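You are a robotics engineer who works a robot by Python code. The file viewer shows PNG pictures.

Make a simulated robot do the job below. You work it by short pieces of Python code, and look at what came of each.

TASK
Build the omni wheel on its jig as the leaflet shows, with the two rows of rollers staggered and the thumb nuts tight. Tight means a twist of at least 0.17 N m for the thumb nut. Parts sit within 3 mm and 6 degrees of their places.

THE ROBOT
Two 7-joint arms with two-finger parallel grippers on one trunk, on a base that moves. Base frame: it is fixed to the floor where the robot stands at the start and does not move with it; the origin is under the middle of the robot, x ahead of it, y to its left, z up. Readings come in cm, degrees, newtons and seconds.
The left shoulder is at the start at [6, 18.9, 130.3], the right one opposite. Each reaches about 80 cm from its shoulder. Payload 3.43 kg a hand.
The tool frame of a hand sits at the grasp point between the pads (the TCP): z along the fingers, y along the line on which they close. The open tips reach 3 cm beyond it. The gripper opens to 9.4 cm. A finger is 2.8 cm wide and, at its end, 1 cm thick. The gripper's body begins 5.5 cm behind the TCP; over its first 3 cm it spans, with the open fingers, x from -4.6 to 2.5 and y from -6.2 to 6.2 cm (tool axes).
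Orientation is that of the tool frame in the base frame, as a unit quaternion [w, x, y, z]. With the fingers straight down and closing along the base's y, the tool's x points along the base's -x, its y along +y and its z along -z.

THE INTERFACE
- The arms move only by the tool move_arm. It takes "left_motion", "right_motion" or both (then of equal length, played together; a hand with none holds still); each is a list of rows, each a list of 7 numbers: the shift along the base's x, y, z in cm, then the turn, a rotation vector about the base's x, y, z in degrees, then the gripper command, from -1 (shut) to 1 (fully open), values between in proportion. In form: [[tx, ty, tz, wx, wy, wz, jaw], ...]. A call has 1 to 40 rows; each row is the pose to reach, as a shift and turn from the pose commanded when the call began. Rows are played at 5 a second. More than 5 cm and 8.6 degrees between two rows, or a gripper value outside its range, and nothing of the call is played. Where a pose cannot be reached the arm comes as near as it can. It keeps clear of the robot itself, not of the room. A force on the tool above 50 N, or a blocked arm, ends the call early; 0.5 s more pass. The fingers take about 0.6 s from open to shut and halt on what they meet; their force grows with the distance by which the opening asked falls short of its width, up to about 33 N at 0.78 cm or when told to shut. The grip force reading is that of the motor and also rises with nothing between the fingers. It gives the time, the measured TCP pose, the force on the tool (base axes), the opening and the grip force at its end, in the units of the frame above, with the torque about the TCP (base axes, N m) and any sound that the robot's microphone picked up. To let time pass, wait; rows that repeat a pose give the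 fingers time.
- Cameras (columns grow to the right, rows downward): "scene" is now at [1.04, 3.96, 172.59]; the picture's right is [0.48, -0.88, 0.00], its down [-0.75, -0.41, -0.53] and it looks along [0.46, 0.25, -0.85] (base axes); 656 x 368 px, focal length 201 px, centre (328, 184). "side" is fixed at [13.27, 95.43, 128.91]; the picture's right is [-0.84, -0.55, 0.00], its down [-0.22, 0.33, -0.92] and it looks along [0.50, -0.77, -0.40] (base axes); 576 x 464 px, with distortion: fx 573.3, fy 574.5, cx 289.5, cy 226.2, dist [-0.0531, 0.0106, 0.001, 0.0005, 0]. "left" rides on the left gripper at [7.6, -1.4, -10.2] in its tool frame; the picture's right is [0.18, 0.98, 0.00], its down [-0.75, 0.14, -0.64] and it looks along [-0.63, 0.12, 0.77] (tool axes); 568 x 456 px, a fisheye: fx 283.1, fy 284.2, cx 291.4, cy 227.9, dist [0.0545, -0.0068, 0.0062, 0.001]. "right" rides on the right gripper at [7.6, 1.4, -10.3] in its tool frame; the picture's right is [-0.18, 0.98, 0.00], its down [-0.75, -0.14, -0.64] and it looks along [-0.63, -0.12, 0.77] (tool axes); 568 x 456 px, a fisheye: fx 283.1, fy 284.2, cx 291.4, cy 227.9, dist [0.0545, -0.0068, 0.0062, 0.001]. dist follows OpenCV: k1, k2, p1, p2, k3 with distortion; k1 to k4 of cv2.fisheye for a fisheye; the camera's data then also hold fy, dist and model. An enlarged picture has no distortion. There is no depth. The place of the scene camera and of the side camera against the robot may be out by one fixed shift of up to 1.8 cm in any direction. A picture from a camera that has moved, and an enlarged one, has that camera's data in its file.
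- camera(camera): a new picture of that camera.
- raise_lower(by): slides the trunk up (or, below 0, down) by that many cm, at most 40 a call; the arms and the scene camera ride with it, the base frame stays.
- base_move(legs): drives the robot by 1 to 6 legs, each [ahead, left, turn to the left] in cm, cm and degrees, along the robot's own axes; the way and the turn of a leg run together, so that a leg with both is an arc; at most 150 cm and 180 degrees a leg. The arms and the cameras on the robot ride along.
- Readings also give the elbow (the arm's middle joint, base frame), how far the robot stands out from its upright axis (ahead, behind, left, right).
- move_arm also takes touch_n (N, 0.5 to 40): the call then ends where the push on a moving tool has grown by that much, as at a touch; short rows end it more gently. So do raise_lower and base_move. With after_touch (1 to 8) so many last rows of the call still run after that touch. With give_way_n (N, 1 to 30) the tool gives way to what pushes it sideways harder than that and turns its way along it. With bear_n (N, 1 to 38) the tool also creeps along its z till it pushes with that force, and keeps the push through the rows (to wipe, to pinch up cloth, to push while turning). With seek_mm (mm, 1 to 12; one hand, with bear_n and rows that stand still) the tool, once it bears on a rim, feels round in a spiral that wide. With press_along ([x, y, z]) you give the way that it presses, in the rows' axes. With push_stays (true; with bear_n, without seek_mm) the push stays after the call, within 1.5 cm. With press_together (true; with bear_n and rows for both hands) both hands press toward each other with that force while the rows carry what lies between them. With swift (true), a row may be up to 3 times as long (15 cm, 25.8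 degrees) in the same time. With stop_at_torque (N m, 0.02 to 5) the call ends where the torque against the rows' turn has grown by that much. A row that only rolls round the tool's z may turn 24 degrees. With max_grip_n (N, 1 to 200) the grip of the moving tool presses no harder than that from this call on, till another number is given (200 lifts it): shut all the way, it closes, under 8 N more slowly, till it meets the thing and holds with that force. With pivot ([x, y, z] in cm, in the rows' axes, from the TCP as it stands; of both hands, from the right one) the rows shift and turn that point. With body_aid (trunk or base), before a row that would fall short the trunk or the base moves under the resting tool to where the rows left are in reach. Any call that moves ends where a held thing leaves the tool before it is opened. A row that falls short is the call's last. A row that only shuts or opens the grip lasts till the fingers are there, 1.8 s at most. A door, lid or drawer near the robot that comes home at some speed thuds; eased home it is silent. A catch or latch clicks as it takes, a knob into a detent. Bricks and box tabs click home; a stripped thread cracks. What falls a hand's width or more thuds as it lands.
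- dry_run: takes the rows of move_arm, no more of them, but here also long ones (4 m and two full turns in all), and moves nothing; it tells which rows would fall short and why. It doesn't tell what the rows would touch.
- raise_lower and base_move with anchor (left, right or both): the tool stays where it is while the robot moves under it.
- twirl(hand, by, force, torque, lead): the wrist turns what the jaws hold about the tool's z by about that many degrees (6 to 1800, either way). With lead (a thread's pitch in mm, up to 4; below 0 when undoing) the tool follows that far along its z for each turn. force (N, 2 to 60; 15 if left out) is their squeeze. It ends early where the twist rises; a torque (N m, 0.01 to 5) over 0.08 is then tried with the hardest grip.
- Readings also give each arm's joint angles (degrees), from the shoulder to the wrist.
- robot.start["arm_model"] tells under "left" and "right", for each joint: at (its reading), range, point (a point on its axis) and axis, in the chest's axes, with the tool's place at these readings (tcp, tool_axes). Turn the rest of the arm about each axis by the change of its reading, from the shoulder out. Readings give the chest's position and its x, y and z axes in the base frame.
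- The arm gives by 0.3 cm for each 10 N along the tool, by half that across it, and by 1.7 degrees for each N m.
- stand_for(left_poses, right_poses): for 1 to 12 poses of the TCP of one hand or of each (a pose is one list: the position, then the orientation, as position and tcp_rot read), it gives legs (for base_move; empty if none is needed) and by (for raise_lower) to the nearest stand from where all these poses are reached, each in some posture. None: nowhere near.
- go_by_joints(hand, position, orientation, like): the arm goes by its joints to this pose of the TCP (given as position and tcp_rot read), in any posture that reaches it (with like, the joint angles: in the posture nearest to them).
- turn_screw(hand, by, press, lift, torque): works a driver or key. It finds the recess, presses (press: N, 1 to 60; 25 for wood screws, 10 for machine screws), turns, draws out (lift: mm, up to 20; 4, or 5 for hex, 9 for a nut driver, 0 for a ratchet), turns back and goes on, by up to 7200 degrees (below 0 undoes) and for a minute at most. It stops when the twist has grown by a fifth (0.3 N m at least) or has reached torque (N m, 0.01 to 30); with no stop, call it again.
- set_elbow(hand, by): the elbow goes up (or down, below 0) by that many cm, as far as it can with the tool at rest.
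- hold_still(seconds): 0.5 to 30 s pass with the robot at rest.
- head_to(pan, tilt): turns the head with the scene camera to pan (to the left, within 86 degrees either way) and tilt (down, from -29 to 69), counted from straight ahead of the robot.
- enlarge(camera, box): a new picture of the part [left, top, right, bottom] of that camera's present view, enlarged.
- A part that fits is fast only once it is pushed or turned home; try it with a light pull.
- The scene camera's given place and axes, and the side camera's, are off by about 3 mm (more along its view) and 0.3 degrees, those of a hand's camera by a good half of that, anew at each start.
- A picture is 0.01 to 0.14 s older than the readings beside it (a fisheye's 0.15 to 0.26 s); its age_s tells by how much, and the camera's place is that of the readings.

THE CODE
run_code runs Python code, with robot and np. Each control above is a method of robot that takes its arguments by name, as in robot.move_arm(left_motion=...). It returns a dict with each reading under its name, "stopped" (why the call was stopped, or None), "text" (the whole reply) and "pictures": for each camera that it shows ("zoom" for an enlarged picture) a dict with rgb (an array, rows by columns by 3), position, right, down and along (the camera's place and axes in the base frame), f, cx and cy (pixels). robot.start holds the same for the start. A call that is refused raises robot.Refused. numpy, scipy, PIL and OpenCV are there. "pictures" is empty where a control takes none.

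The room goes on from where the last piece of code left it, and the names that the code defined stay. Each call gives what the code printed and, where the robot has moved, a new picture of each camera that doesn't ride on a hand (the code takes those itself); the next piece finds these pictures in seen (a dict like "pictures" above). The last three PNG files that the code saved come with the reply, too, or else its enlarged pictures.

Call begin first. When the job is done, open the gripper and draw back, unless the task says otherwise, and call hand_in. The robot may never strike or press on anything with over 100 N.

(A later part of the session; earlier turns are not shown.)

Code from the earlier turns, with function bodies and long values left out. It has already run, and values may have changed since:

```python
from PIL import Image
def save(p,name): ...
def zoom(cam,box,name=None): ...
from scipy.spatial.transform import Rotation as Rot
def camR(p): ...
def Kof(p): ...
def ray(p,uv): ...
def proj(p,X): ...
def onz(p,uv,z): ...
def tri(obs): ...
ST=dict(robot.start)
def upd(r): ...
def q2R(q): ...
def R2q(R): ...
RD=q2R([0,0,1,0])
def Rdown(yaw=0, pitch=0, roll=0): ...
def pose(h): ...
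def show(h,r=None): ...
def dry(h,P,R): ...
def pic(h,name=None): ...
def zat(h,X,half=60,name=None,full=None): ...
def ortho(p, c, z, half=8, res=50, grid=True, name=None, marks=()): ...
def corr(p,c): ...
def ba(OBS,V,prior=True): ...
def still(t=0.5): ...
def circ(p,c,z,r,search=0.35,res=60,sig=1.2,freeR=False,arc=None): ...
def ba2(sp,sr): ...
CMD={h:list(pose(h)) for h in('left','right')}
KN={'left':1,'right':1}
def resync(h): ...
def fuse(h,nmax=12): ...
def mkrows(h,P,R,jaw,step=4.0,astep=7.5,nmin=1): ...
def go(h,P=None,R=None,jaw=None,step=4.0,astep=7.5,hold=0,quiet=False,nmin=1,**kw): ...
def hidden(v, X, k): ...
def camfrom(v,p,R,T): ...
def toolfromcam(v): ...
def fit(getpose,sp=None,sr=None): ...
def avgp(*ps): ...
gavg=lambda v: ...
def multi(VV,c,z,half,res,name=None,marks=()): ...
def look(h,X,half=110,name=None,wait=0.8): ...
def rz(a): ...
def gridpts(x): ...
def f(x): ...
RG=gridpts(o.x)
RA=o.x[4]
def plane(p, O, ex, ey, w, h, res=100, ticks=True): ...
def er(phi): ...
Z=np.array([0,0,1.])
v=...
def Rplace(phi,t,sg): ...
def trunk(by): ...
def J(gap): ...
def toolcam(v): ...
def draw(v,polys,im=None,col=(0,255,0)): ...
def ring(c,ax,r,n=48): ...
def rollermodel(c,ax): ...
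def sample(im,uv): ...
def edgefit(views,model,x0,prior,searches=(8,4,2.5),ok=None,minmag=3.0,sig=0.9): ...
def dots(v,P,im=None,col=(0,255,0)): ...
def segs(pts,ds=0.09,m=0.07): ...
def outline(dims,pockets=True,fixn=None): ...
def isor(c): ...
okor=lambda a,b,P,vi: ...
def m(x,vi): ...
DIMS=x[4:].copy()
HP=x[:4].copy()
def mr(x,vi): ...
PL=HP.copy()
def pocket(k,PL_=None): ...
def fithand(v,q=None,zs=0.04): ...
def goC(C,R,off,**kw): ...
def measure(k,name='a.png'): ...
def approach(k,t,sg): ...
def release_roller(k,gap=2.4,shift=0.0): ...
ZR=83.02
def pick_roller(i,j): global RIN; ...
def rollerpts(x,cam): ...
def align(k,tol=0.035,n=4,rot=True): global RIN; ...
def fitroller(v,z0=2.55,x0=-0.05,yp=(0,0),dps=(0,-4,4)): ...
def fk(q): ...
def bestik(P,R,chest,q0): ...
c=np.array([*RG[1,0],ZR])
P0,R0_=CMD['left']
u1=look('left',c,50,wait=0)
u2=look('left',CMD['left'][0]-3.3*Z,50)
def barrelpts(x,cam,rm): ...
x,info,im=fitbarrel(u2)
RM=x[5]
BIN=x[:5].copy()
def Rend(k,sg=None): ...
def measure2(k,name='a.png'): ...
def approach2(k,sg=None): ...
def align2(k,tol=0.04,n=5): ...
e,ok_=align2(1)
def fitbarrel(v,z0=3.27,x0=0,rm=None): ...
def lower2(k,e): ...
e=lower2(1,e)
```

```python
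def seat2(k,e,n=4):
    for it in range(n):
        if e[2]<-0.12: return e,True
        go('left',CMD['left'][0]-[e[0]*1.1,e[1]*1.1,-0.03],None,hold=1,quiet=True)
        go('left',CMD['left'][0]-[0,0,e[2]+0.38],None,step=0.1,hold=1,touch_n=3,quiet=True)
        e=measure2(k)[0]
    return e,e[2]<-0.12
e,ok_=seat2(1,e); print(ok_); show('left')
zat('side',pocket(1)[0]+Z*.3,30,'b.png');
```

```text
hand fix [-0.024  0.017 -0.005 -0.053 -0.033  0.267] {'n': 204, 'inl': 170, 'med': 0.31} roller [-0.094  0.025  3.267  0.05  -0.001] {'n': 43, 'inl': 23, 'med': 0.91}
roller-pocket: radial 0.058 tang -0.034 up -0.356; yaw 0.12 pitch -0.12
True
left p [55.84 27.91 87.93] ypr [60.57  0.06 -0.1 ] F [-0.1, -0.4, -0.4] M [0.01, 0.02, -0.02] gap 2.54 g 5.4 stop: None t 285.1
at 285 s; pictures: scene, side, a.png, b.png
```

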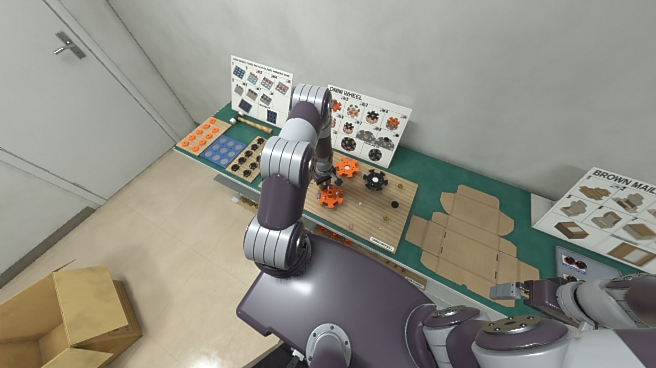

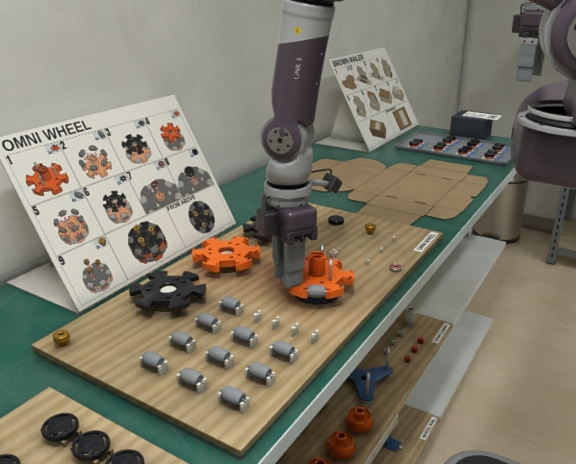

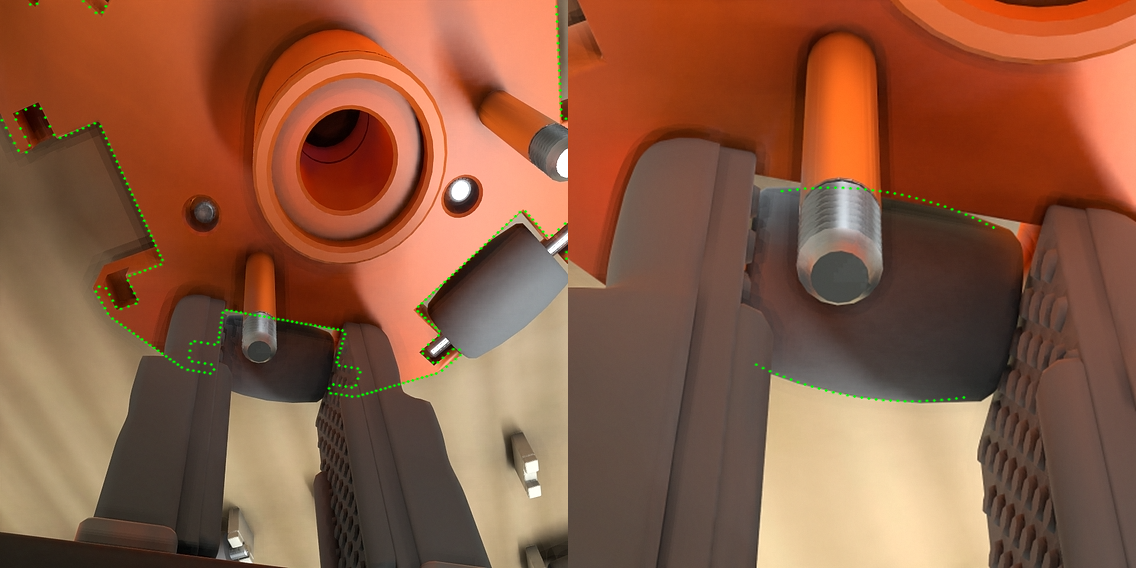

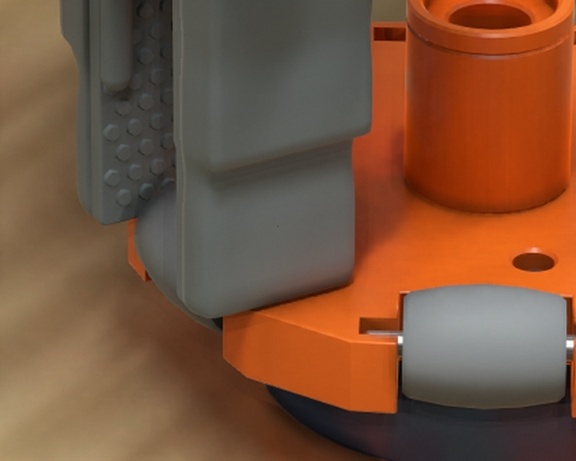

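```python
def release2(k):
    Pk,phi=pocket(k)
    go('left',CMD['left'][0]+[0,0,0.04],None,jaw=J(3.1),hold=3,quiet=True); still(.5)
    go('left',CMD['left'][0]+[0,0,1.5],None,step=0.5,quiet=True)
    go('left',CMD['left'][0]+[0,0,3.5],None,step=2,hold=1,quiet=True)
    return look('left',Pk,55)['rgb']
def pick2(i,j,yaw):
    global BIN
    c=np.array([*RG[i,j],ZR]); R=Rdown(RA+yaw)
    p=CMD['left'][0]
    if p[2]<95: go('left',[p[0],p[1],95],None,quiet=True)
    go('left',[c[0],c[1],95],R,jaw=J(3.5),hold=1,quiet=True); still(.5); resync('left')
    for hgt in (8,5.5,4.2):
        go('left',c+[0,0,hgt],R,hold=1,quiet=True); still(.5); fuse('left')
    r=go('left',[c[0],c[1],86.29],R,step=.3,hold=1,touch_n=2.5,quiet=True)
    if r['stopped']: go('left',CMD['left'][0]+[0,0,.06],None,hold=1,quiet=True)
    still(.5); z=pose('left')[0][2]
    go('left',None,None,jaw=-1,hold=3,max_grip_n=10,quiet=True); still(.5)
    go('left',[c[0],c[1],88],None,step=.5,quiet=True)
    go('left',[c[0],c[1],96],None,hold=1)
    assert 2.4<ST['left_finger_gap']<2.7
    u=look('left',CMD['left'][0]-[0,0,3.3],50,wait=.5)
    x,info,im=fitbarrel(u,3.27+0.3*(z-86.29),0,RM); BIN=x[:5].copy(); print('z at grip',z,'in hand',BIN,info)
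    return im
def do_roller(k,i,j,sg=None):
    yaw=(Rend(k,sg)*RD.inv()).as_euler('ZYX',degrees=True)[0]
    pick2(i,j,90 if yaw>=0 else -90)
    approach2(k,sg); e,ok_=align2(k,tol=0.06)
    assert ok_
    e=lower2(k,e); e,ok_=seat2(k,e)
    assert ok_
    return release2(k)
im1=release2(1)
im2=do_roller(0,2,0)
Image.fromarray(np.hstack([im1,im2])).save('b.png')
zat('side',HP[:3],55,'c.png');
```

```text
left p [61.07 35.86 96.3 ] ypr [90.65  0.24  0.08] F [-0.8, -0.5, 0.2] M [0.0, -0.02, -0.03] gap 2.54 g 9.2 stop: None t 302.3
z at grip 86.32 in hand [-0.022  0.025  3.279  0.034 -0.001] {'n': 53, 'inl': 33, 'med': 0.71}
hand fix [ 0.026  0.025 -0.065 -0.088 -0.019  0.4  ] {'n': 247, 'inl': 222, 'med': 0.25} roller [-0.014  0.025  3.279 -0.047  0.   ] {'n': 56, 'inl': 37, 'med': 0.58}
roller-pocket: radial -0.009 tang 0.074 up 1.121; yaw 0.68 pitch 0.01
hand fix [-0.032  0.037 -0.04  -0.077  0.002  0.394] {'n': 244, 'inl': 219, 'med': 0.25} roller [-0.015  0.025  3.279  0.013 -0.001] {'n': 55, 'inl': 38, 'med': 0.52}
roller-pocket: radial -0.014 tang -0.018 up 1.095; yaw 0.69 pitch -0.03
left p [58.3  23.41 88.45] ypr [ 1.15 -0.    0.11] F [0.1, 0.3, -0.5] M [0.01, 0.01, -0.01] gap 2.54 g 9.5 stop: stopped in row 4 (left hand): the force on the tool changed by as much as was asked; the commanded pose now lies on the row's line, as far along as the tool got t 313.6
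hand fix [ 0.067  0.029 -0.052 -0.05  -0.013  0.213] {'n': 211, 'inl': 197, 'med': 0.21} roller [-0.015  0.025  3.279 -0.03  -0.   ] {'n': 55, 'inl': 34, 'med': 0.64}
roller-pocket: radial -0.057 tang -0.084 up 0.130; yaw 0.64 pitch 0.05
hand fix [ 0.033  0.057 -0.049  0.    -0.01   0.016] {'n': 181, 'inl': 175, 'med': 0.16} roller [-0.016  0.025  3.279 -0.068  0.001] {'n': 43, 'inl': 25, 'med': 0.78}
roller-pocket: radial 0.011 tang 0.064 up -0.290; yaw 0.16 pitch 0.01
at 322 s; pictures: scene, side, a.png, b.png, c.png
```

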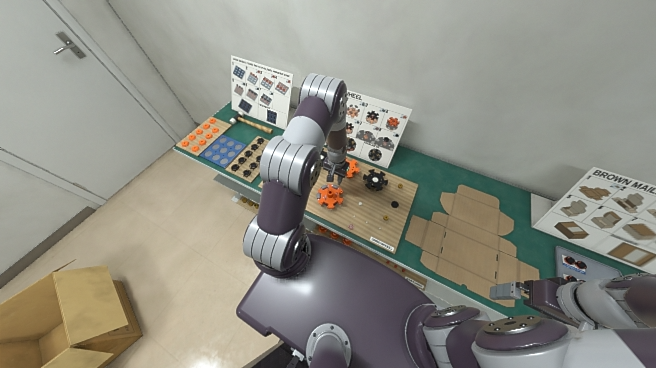

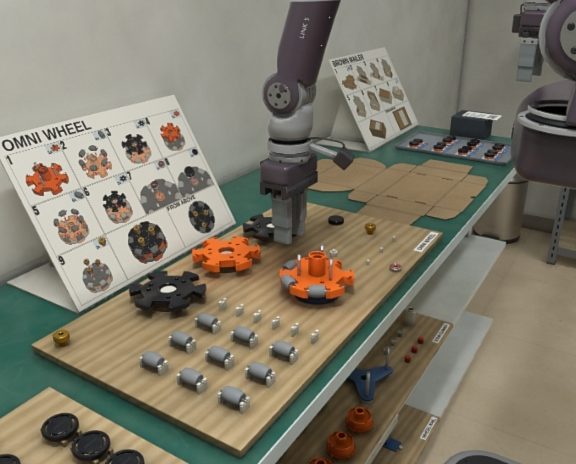

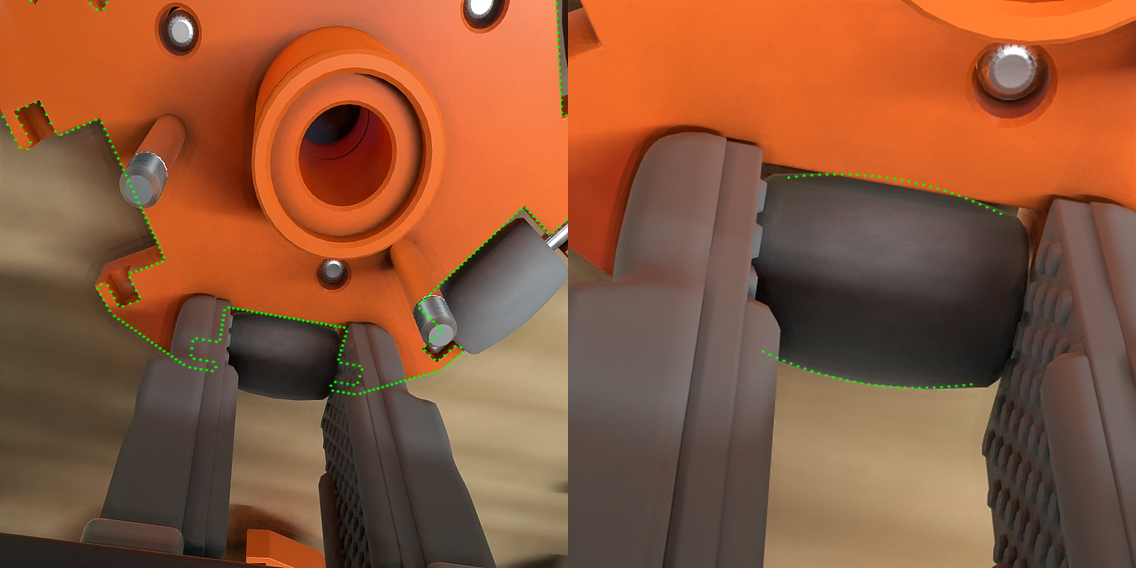

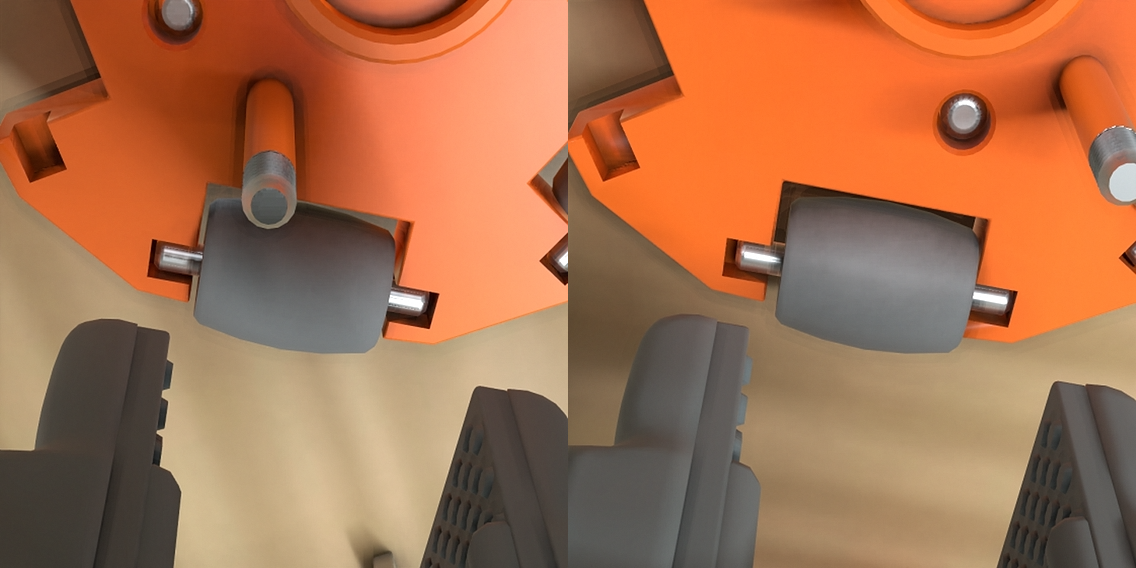

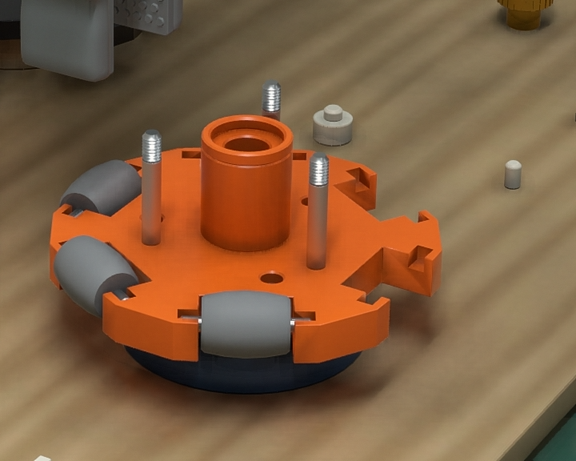

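```python
def lower2(k,e):
    go('left',CMD['left'][0]-[e[0],e[1],e[2]-0.36],None,step=0.25,hold=1,touch_n=3,quiet=True)
    e,ok_=align2(k,tol=0.045,n=3)
    if not ok_: e=measure2(k)[0]
    go('left',CMD['left'][0]-[0,0,e[2]+0.33],None,step=0.12,hold=1,touch_n=3,quiet=True)
    return measure2(k)[0]
im1=do_roller(5,0,1)
im2=do_roller(4,1,1)
Image.fromarray(np.hstack([im1,im2])).save('b.png')
zat('side',HP[:3],55,'c.png');
```

```text
left p [47.82 41.18 95.92] ypr [-89.19  -0.16  -0.  ] F [-0.2, -0.5, 0.0] M [-0.02, -0.02, 0.01] gap 2.55 g 8.0 stop: None t 336.4
z at grip 86.2 in hand [-0.182  0.025  3.243  0.004 -0.001] {'n': 52, 'inl': 35, 'med': 0.57}
hand fix [ 0.068  0.054 -0.057 -0.047 -0.062 -0.013] {'n': 254, 'inl': 241, 'med': 0.17} roller [-0.183  0.025  3.243  0.104 -0.002] {'n': 45, 'inl': 33, 'med': 0.61}
roller-pocket: radial -0.022 tang 0.015 up 1.068; yaw -0.05 pitch 0.14
hand fix [-0.031  0.077 -0.032 -0.016 -0.064 -0.139] {'n': 231, 'inl': 215, 'med': 0.18} roller [-0.182  0.025  3.243  0.023 -0.001] {'n': 54, 'inl': 38, 'med': 0.73}
roller-pocket: radial -0.090 tang 0.097 up 0.388; yaw -0.13 pitch 0.18
hand fix [-0.039  0.058 -0.03  -0.04  -0.051 -0.071] {'n': 234, 'inl': 221, 'med': 0.19} roller [-0.181  0.025  3.243  0.055 -0.002] {'n': 55, 'inl': 35, 'med': 0.63}
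roller-pocket: radial -0.027 tang -0.034 up 0.404; yaw -0.12 pitch 0.15
left p [55.72 19.03 88.35] ypr [-59.33  -0.04   0.16] F [1.2, 0.2, 0.8] M [0.01, -0.02, 0.0] gap 2.55 g 8.4 stop: stopped in row 5 (left hand): the force on the tool changed by as much as was asked; the commanded pose now lies on the row's line, as far along as the tool got t 347.4
hand fix [-0.007  0.034  0.012 -0.005  0.03   0.122] {'n': 212, 'inl': 198, 'med': 0.16} roller [-0.173  0.025  3.242  0.092 -0.002] {'n': 53, 'inl': 27, 'med': 0.97}
roller-pocket: radial -0.016 tang -0.098 up 0.101; yaw 0.06 pitch 0.14
hand fix [-0.023 -0.03   0.009 -0.015 -0.004  0.007] {'n': 184, 'inl': 176, 'med': 0.14} roller [-0.181  0.025  3.243  0.095 -0.002] {'n': 46, 'inl': 25, 'med': 0.9}
roller-pocket: radial 0.042 tang -0.022 up -0.319; yaw -0.02 pitch 0.15
left p [54.61 41.32 95.9 ] ypr [-89.11  -0.     0.16] F [0.6, -0.1, -0.5] M [0.01, 0.02, -0.02] gap 2.55 g 8.5 stop: None t 368.9
z at grip 86.3 in hand [ 0.02   0.025  3.273 -0.011 -0.   ] {'n': 55, 'inl': 34, 'med': 0.85}
hand fix [ 0.042 -0.004 -0.065 -0.057  0.037  0.079] {'n': 243, 'inl': 231, 'med': 0.19} roller [ 0.021  0.025  3.274 -0.062  0.001] {'n': 54, 'inl': 35, 'med': 0.78}
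roller-pocket: radial -0.042 tang -0.027 up 1.116; yaw -0.05 pitch -0.07
hand fix [ 0.052 -0.012 -0.027 -0.021  0.023  0.091] {'n': 205, 'inl': 197, 'med': 0.18} roller [ 0.017  0.025  3.274 -0.006 -0.   ] {'n': 56, 'inl': 27, 'med': 1.05}
roller-pocket: radial -0.042 tang 0.075 up 0.405; yaw -0.06 pitch -0.06
hand fix [ 0.039 -0.034 -0.014 -0.015  0.024  0.091] {'n': 209, 'inl': 201, 'med': 0.17} roller [ 0.019  0.025  3.274 -0.034 -0.   ] {'n': 57, 'inl': 33, 'med': 0.93}
roller-pocket: radial -0.029 tang 0.024 up 0.430; yaw -0.06 pitch -0.07
left p [50.66 18.83 88.08] ypr [-119.49    0.12   -0.2 ] F [-0.5, 0.0, 1.6] M [0.07, 0.01, -0.05] gap 2.55 g 8.6 stop: stopped in row 8 (left hand): the force on the tool changed by as much as was asked; the commanded pose now lies on the row's line, as far along as the tool got t 380.9
hand fix [ 0.012 -0.026 -0.049 -0.045 -0.006 -0.044] {'n': 177, 'inl': 169, 'med': 0.14} roller [ 0.036  0.025  3.272  0.044 -0.001] {'n': 50, 'inl': 27, 'med': 0.9}
roller-pocket: radial 0.018 tang 0.041 up -0.257; yaw -0.20 pitch -0.15
at 386 s; pictures: scene, side, a.png, b.png, c.png
```

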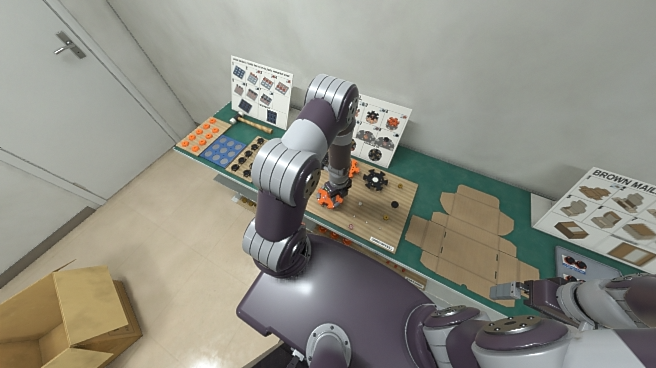

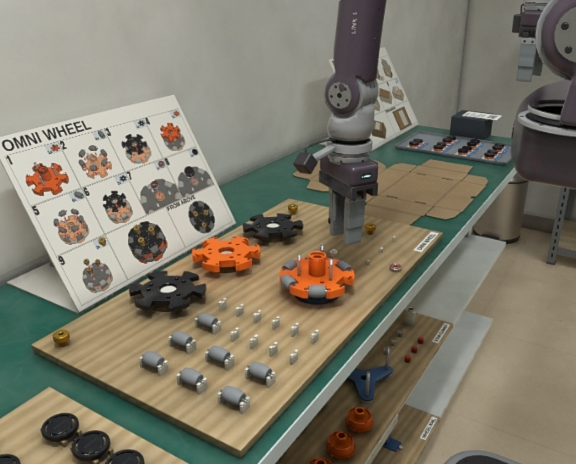

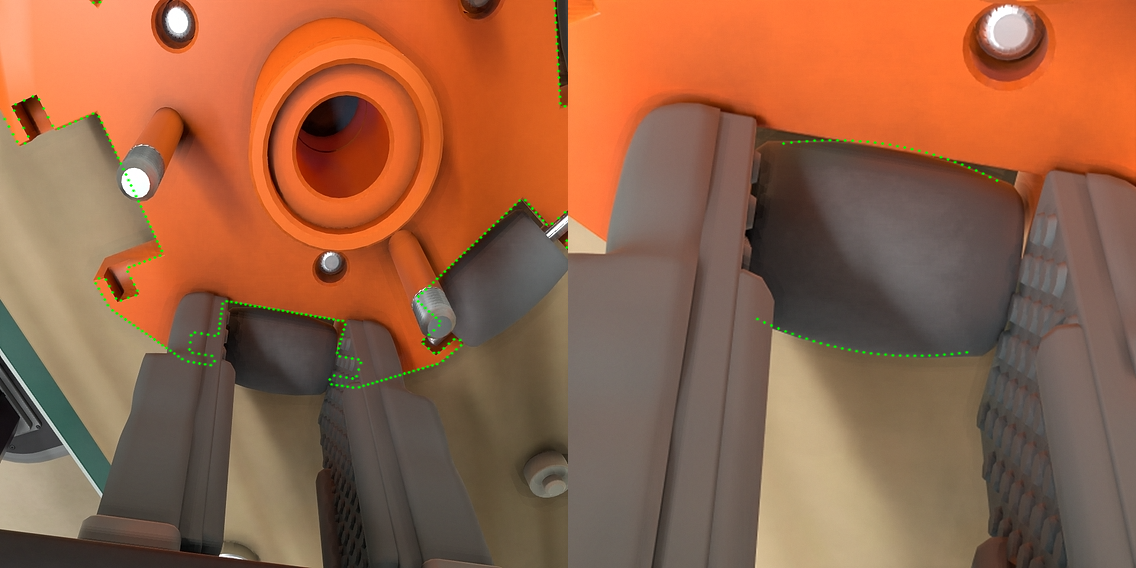

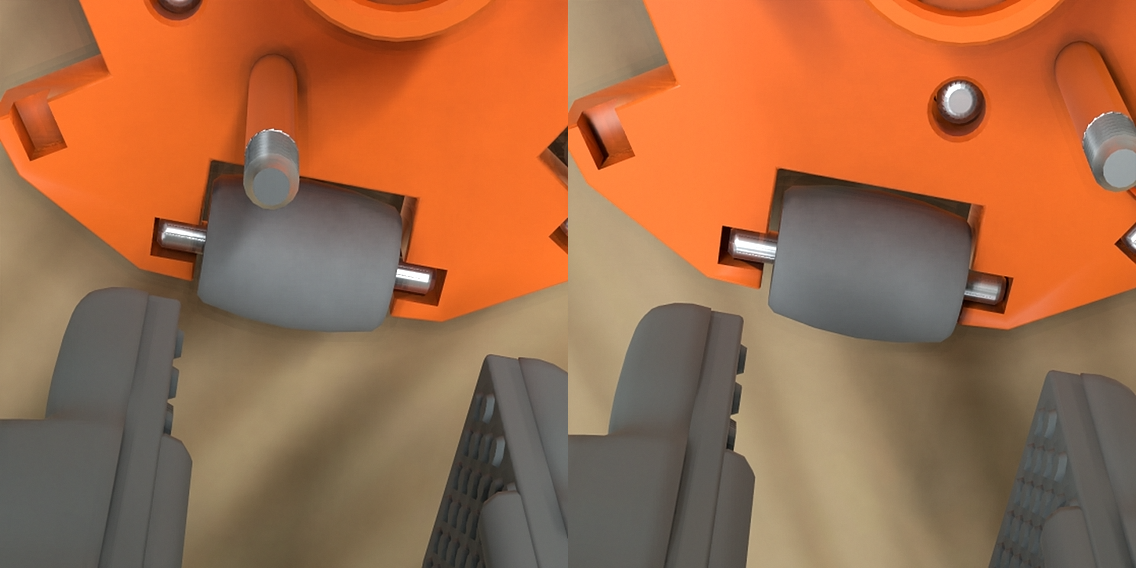

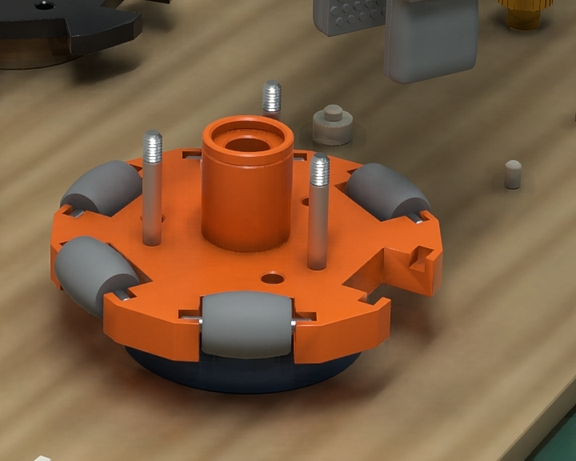

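```python
im1=do_roller(3,2,1)
go('left',[56,24,97],Rdown(0),jaw=1,hold=1)
v=look('left',HP[:3],100)
Image.fromarray(np.hstack([im1,v['rgb']])).save('b.png')
zat('side',HP[:3],55,'c.png');
```

```text
['left hand out of reach, approached as far as the arm can: row 6 (row 6: joint 7 at its end (1 is at the shoulder); short by 0.3 cm and 2.0 degrees)']
['left hand out of reach, approached as far as the arm can: row 1 (row 1: joint 7 at its end (1 is at the shoulder); short by 1.1 cm and 6.0 degrees)']
['left hand out of reach, approached as far as the arm can: row 1 (row 1: joint 7 at its end (1 is at the shoulder); short by 1.1 cm and 6.0 degrees)']
['left hand out of reach, approached as far as the arm can: row 1 (row 1: joint 7 at its end (1 is at the shoulder); short by 0.5 cm and 3.0 degrees)']
Traceback (most recent call last):
  File "code44", line 2, in <module>
    im1=do_roller(3,2,1)
  File "code42", line 28, in do_roller
    pick2(i,j,90 if yaw>=0 else -90)
    ~~~~~^^^^^^^^^^^^^^^^^^^^^^^^^^^
  File "code42", line 16, in pick2
    r=go('left',[c[0],c[1],86.29],R,step=.3,hold=1,touch_n=2.5,quiet=True)
  File "code14", line 24, in go
    r=upd(robot.move_arm(**{h+'_motion':rows},**kw))
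          ~~~~~~~~~~~~~~^^^^^^^^^^^^^^^^^^^^^^^^^^^
Refused: the rows must be a list of 1 to 40 entries
at 394 s; pictures: scene, side
```

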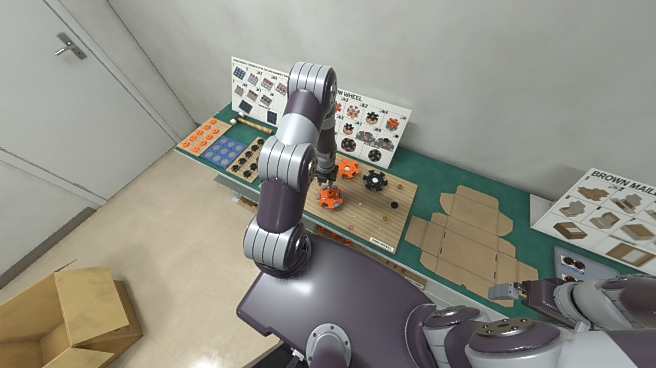

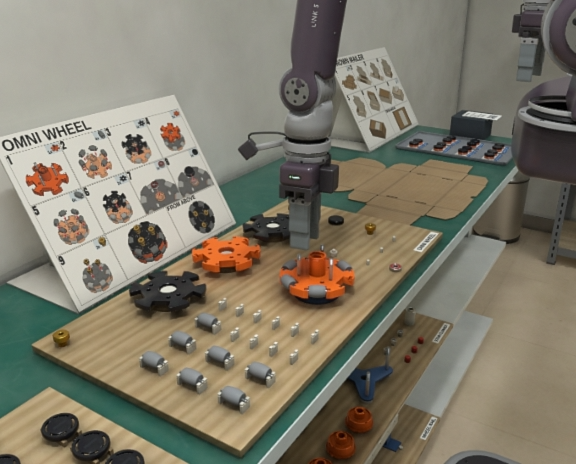

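```python
show('left'); print(ST['left_joint angles'])
_go=go
class Short(Exception): pass
def yawof(R): return (R*RD.inv()).as_euler('ZYX',degrees=True)[0]
def go(h,P=None,R=None,jaw=None,allow=False,**kw):
    if R is not None:
        y0,y1=yawof(CMD[h][1]),yawof(R)
        if abs(y1-y0)>150:
            Pm=None if P is None else (CMD[h][0]+np.array(P))/2
            if Pm is not None: Pm[2]=max(Pm[2],CMD[h][0][2])
            go(h,Pm,Rdown((y0+y1)/2),jaw=jaw,quiet=True)
    r=_go(h,P,R,jaw,**kw)
    if 'out of reach' in r['text'] and not allow: raise Short()
    return r
resync('left')
_go('left',CMD['left'][0]+[0,0,4],Rdown(-140))
go('left',None,Rdown(-30)); print(ST['left_joint angles'])
zat('side',HP[:3],55,'c.png');
```

```text
left p [54.02 26.02 94.3 ] ypr [-168.3     0.22   -1.01] F [-0.4, 0.1, 0.9] M [-0.01, -0.02, 0.01] gap 3.44 g 0.1 stop: None t 394.0
[11.5, 46.5, 10.2, 114.4, -6.6, 8.7, -173.4]
left p [53.97 25.95 98.38] ypr [-139.87   -0.07   -0.15] F [-0.7, 0.2, -1.0] M [0.03, 0.02, 0.0] gap 3.44 g 0.2 stop: None t 395.2
left p [53.95 26.19 98.33] ypr [-30.02  -0.25  -0.05] F [0.7, 0.0, 0.2] M [0.04, 0.01, 0.01] gap 3.44 g 0.1 stop: None t 398.9
[12.3, 38.5, 11.5, 115.5, 0.7, 14.3, -42.9]
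at 399 s; pictures: scene, side, c.png
```

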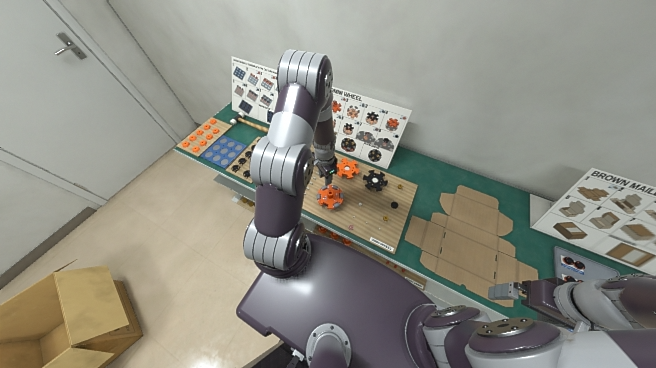

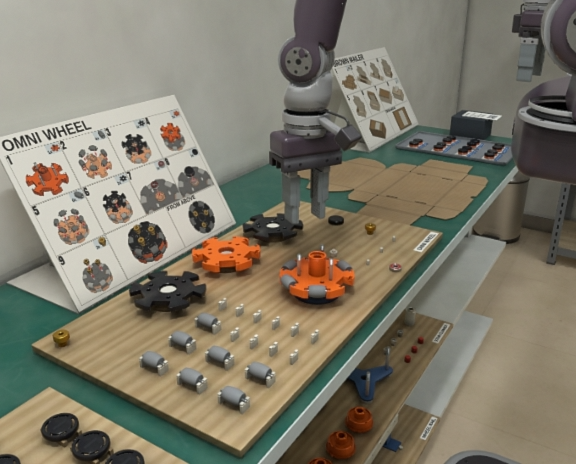

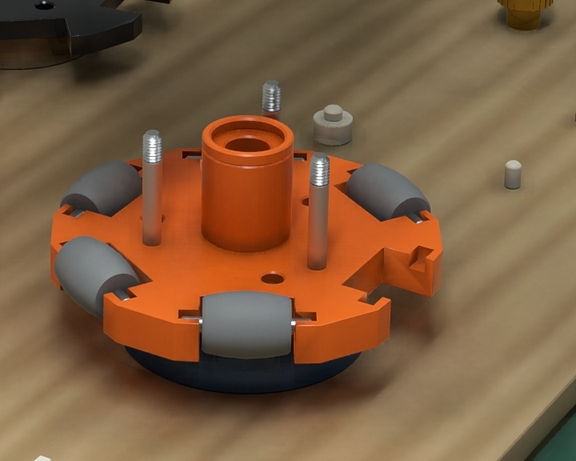

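```python
im1=do_roller(3,2,1)
go('left',[56,24,97],Rdown(0),jaw=1,hold=1)
v=look('left',HP[:3],100)
Image.fromarray(np.hstack([im1,v['rgb']])).save('b.png')
zat('side',HP[:3],55,'c.png');
```

```text
left p [61.24 41.48 96.08] ypr [90.97  0.16  0.16] F [-0.5, 0.0, 1.2] M [-0.03, -0.03, 0.01] gap 2.54 g 8.7 stop: None t 413.9
z at grip 86.25 in hand [ 0.157  0.025  3.258  0.011 -0.001] {'n': 56, 'inl': 31, 'med': 0.91}
hand fix [-0.038  0.037 -0.015  0.032  0.013  0.011] {'n': 145, 'inl': 119, 'med': 0.32} roller [ 0.164  0.025  3.258  0.019 -0.001] {'n': 57, 'inl': 29, 'med': 0.99}
roller-pocket: radial 0.088 tang -0.100 up 1.133; yaw 0.23 pitch -0.10
hand fix [-0.001 -0.009 -0.008  0.021 -0.034  0.048] {'n': 154, 'inl': 129, 'med': 0.39} roller [ 0.159  0.025  3.258  0.022 -0.001] {'n': 56, 'inl': 33, 'med': 0.87}
roller-pocket: radial -0.034 tang 0.008 up 1.150; yaw 0.27 pitch -0.07
hand fix [ 0.012  0.003 -0.024  0.047  0.02  -0.007] {'n': 127, 'inl': 111, 'med': 0.35} roller [ 0.16   0.025  3.259  0.044 -0.002] {'n': 56, 'inl': 35, 'med': 0.86}
roller-pocket: radial -0.061 tang -0.015 up 0.392; yaw 0.28 pitch -0.08
hand fix [ 0.027  0.001 -0.022  0.046  0.016 -0.006] {'n': 127, 'inl': 112, 'med': 0.33} roller [ 0.16   0.025  3.259 -0.039  0.   ] {'n': 56, 'inl': 35, 'med': 0.84}
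roller-pocket: radial -0.062 tang -0.013 up 0.395; yaw 0.29 pitch -0.12
hand fix [-0.094  0.027 -0.011  0.012  0.     0.013] {'n': 124, 'inl': 108, 'med': 0.34} roller [ 0.159  0.025  3.258  0.078 -0.003] {'n': 56, 'inl': 35, 'med': 0.89}
roller-pocket: radial 0.069 tang 0.011 up 0.400; yaw 0.30 pitch -0.08
hand fix [ 0.079  0.004 -0.018  0.044  0.008 -0.008] {'n': 125, 'inl': 113, 'med': 0.36} roller [ 0.161  0.025  3.259  0.034 -0.002] {'n': 56, 'inl': 28, 'med': 0.97}
roller-pocket: radial -0.045 tang 0.026 up 0.404; yaw 0.31 pitch -0.12
left p [48.13 23.3  88.06] ypr [1.03 0.11 0.12] F [-0.4, 0.2, 0.0] M [-0.01, 0.0, 0.04] gap 2.54 g 8.6 stop: stopped in row 8 (left hand): the force on the tool changed by as much as was asked; the commanded pose now lies on the row's line, as far along as the tool got t 431.9
hand fix [ 0.004  0.018  0.022 -0.063 -0.041  0.023] {'n': 130, 'inl': 108, 'med': 0.34} roller [ 0.163  0.025  3.259  0.034 -0.002] {'n': 56, 'inl': 32, 'med': 0.91}
roller-pocket: radial 0.083 tang 0.001 up -0.169; yaw 0.33 pitch -0.02
left p [56.18 24.16 97.13] ypr [0.34 0.11 0.  ] F [-0.2, 0.4, 0.2] M [-0.02, 0.02, 0.01] gap 9.41 g 0.1 stop: None t 438.3
at 439 s; pictures: scene, side, a.png, b.png, c.png
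```

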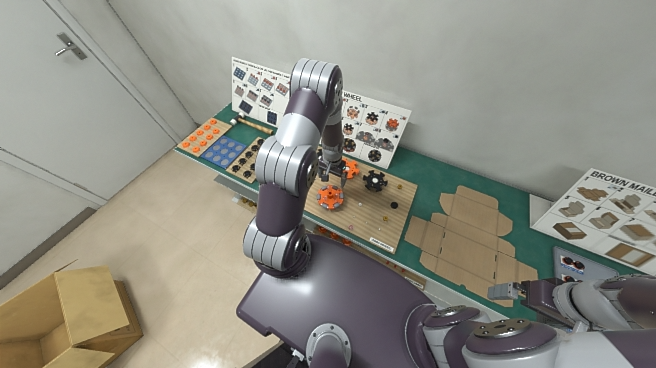

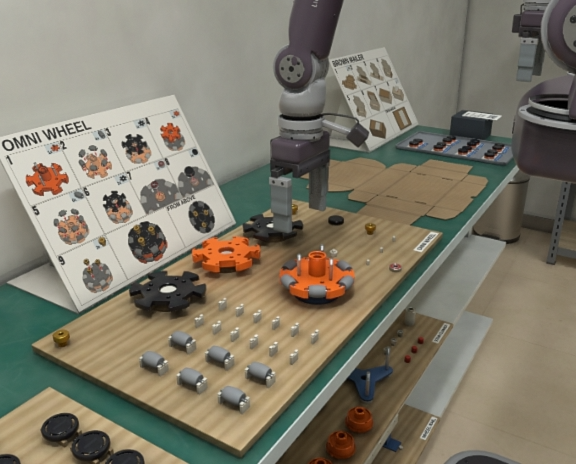

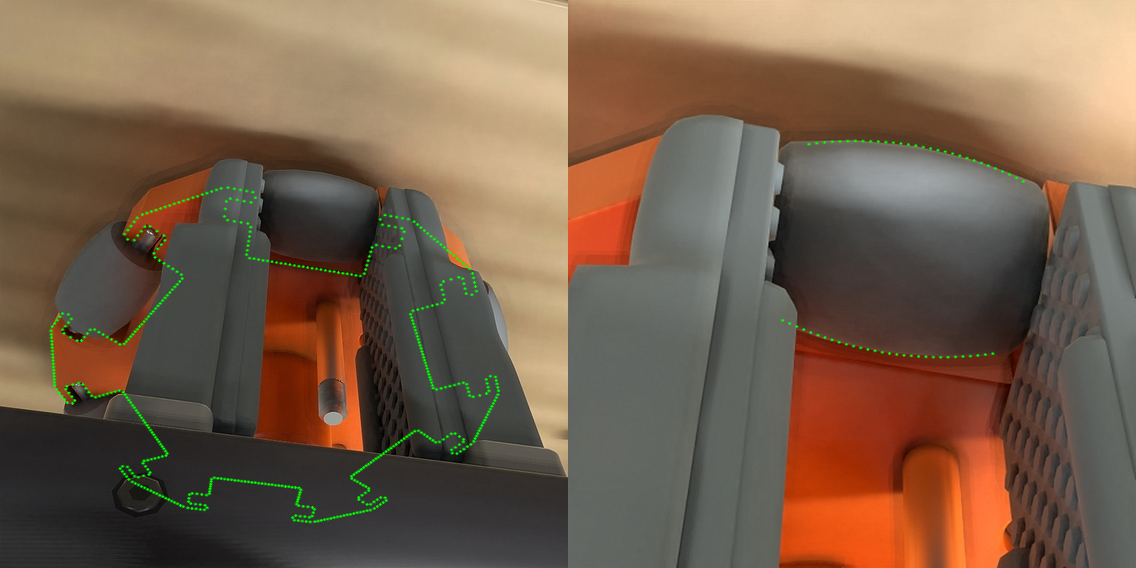

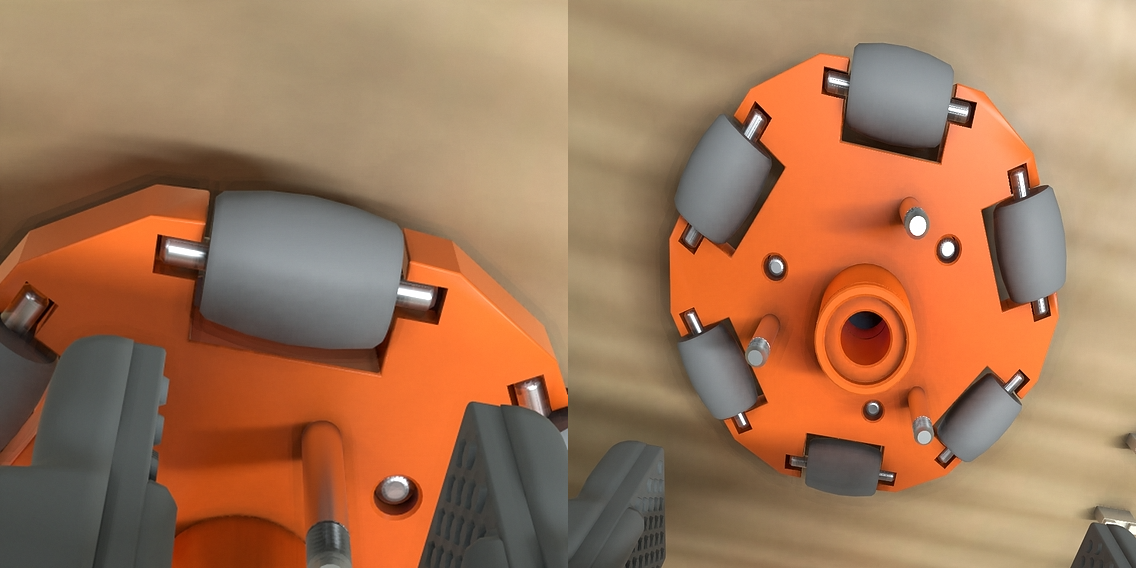

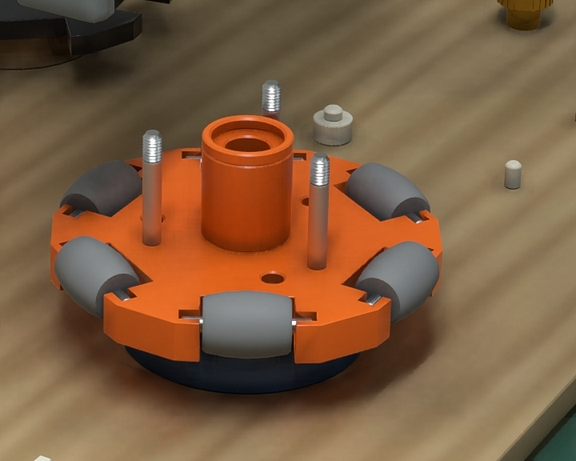

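```python
def Rlean(yaw,lean,dirn=0):
    # hand at 'yaw', fingers leaning by 'lean' toward base direction dirn
    return Rot.from_rotvec(-lean*er(dirn+90),degrees=True)*Rdown(yaw)
VP={}
for nm,cy in [('b1',38.3),('or',22.7),('b2',7.4)]:
    c=np.array([72.8,cy,83]); VP[nm]=[]
    for dx,dy,yaw,lean in [(-1,0,0,15),(-3,3,50,15),(-3,-3,-50,15)]:
        go('left',[c[0]+dx,c[1]+dy,95],Rlean(yaw,lean,np.degrees(np.arctan2(cy-19,52))),jaw=1,hold=1,quiet=True)
        VP[nm].append(look('left',c,100))
    print(ST['left_joint angles'])
Image.fromarray(np.vstack([np.hstack([v['rgb'] for v in VP[k]]) for k in VP])).resize((1400,1400)).save('a.png')
```

```text
[18.1, 57.0, 11.0, 79.4, -1.9, 17.7, -66.4]
[0.6, 51.7, 16.1, 84.6, -3.5, 12.5, -47.4]
[-16.8, 53.7, 16.2, 78.4, -3.9, 16.6, -29.6]
at 469 s; pictures: scene, side, a.png
```

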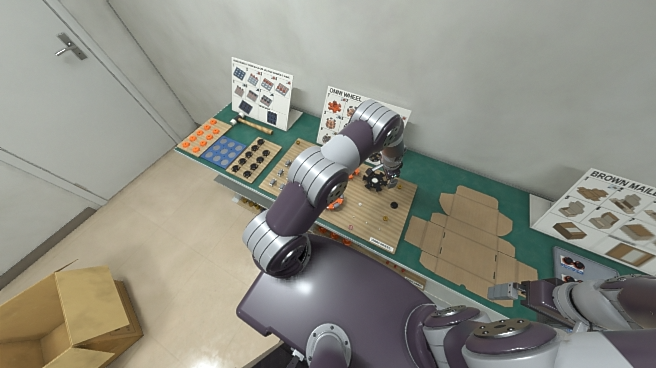

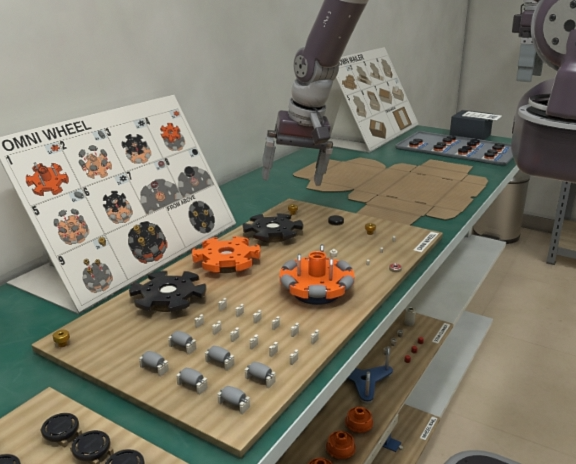

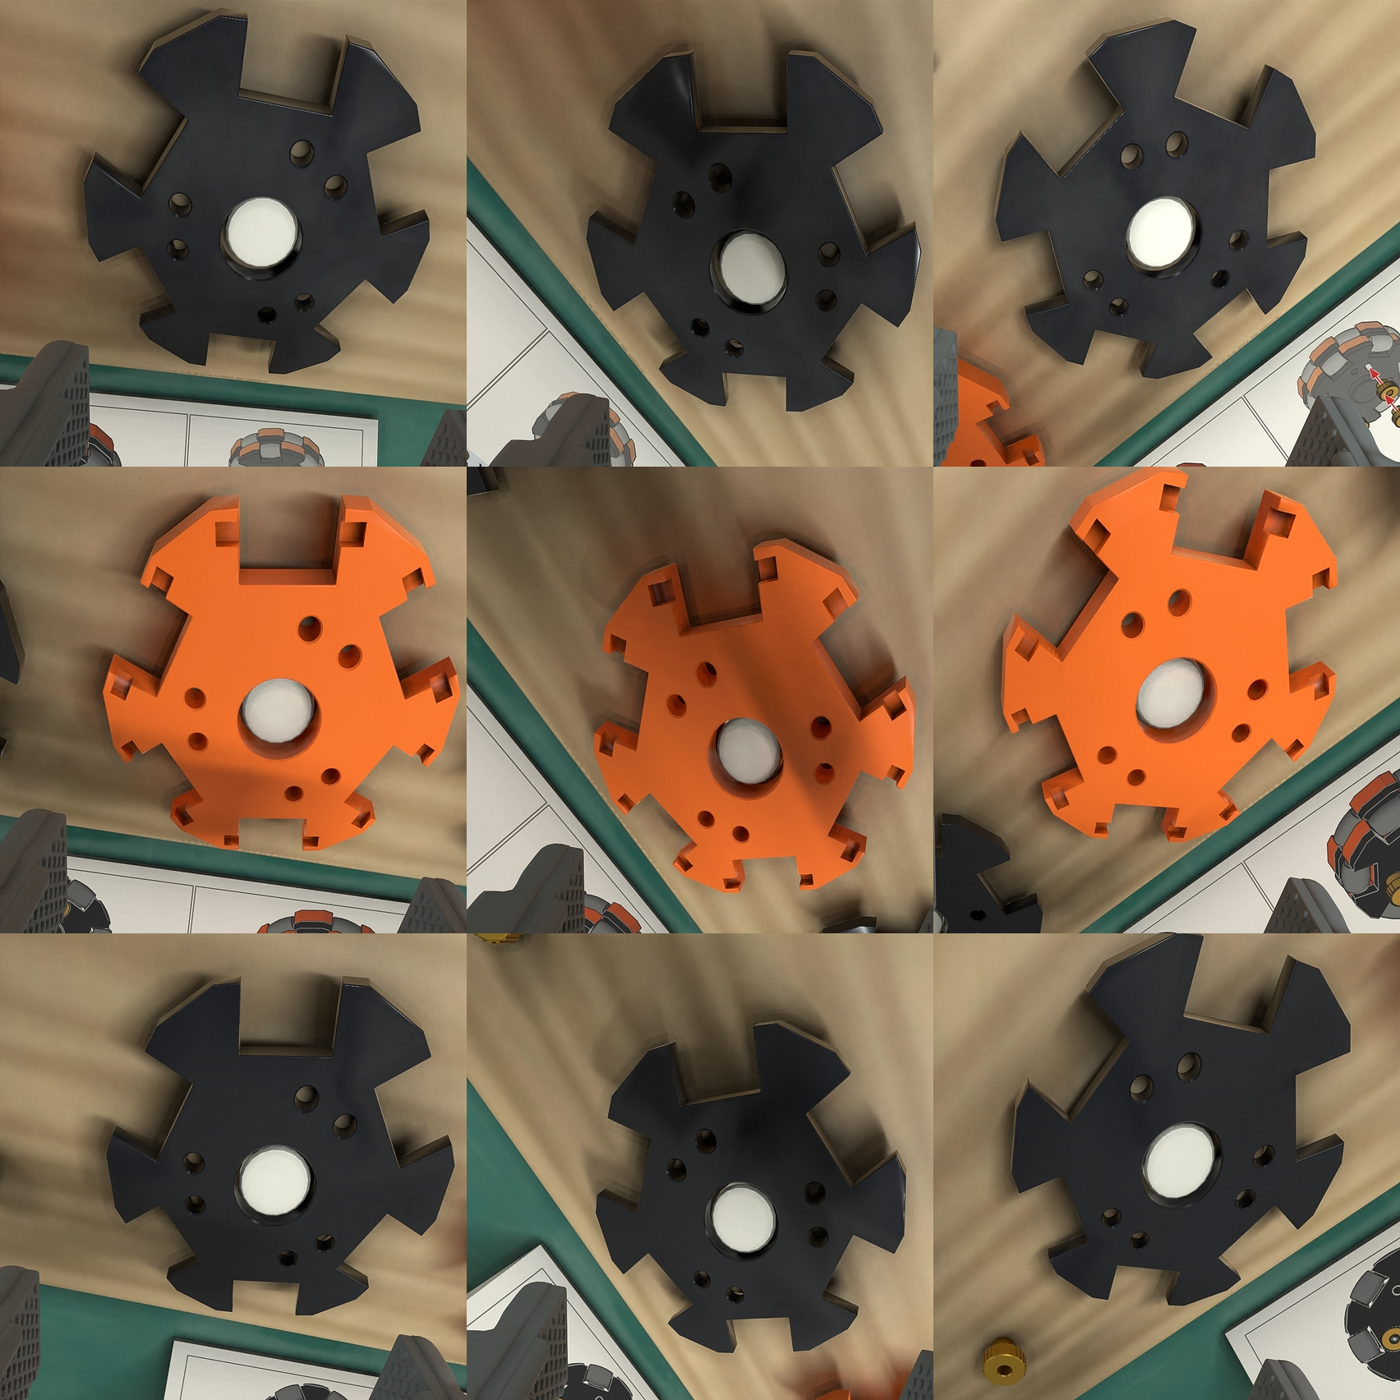

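```python
def circpts(c,r,n=24,a0=0,a1=360):
    th=np.radians(np.linspace(a0,a1,n,endpoint=(a1-a0<360))); u=np.stack([np.cos(th),np.sin(th),0*th],1)
    return np.array(c,float)+r*u,np.stack([-u[:,1],u[:,0],0*th],1)
def platemodel(pockets,dims=None,rc=1.5,rh=0.37,holes=True):
    P,Tn=outline(DIMS if dims is None else dims,pockets); Ps=[P];Ts=[Tn]
    if holes:
        a,b=circpts([0,0,0],rc,60);Ps.append(a);Ts.append(b)
        for an in (15,45,135,165,255,285):
            a,b=circpts(3.009*er(an),rh,16);Ps.append(a);Ts.append(b)
    return np.vstack(Ps),np.vstack(Ts)
def isblk(c): return (c.max(1)<85)&(c[:,2]>0.8*c[:,0])
okbl=lambda a,b,P,vi:isblk(a)|isblk(b)
sc_=1704/1400
PP={}
for r_,nm in enumerate(VP):
    pts={'b1':[(261,239),(748,272),(1164,240)],'or':[(279,719),(747,757),(1177,701)],'b2':[(274,1186),(741,1221),(1183,1166)]}[nm]
    X,d=tri([(v,(np.array(p)*sc_)%568) for v,p in zip(VP[nm],pts)]); print(nm,X,d); PP[nm]=X
Image.fromarray(np.hstack([multi(VP[k],PP[k],PP[k][2],6.5,36) for k in VP])).save('a.png')
```

```text
b1 [71.683 38.681 83.72 ] [0.047770443139184625, 0.08385157989146427, 0.08437780094074032]
or [71.824 23.805 84.01 ] [0.05882971963642862, 0.12260460431810072, 0.09206215558634291]
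b2 [72.275  8.776 83.136] [0.03686073888991967, 0.10802582010243848, 0.09943121167079455]
at 469 s; pictures: a.png
```

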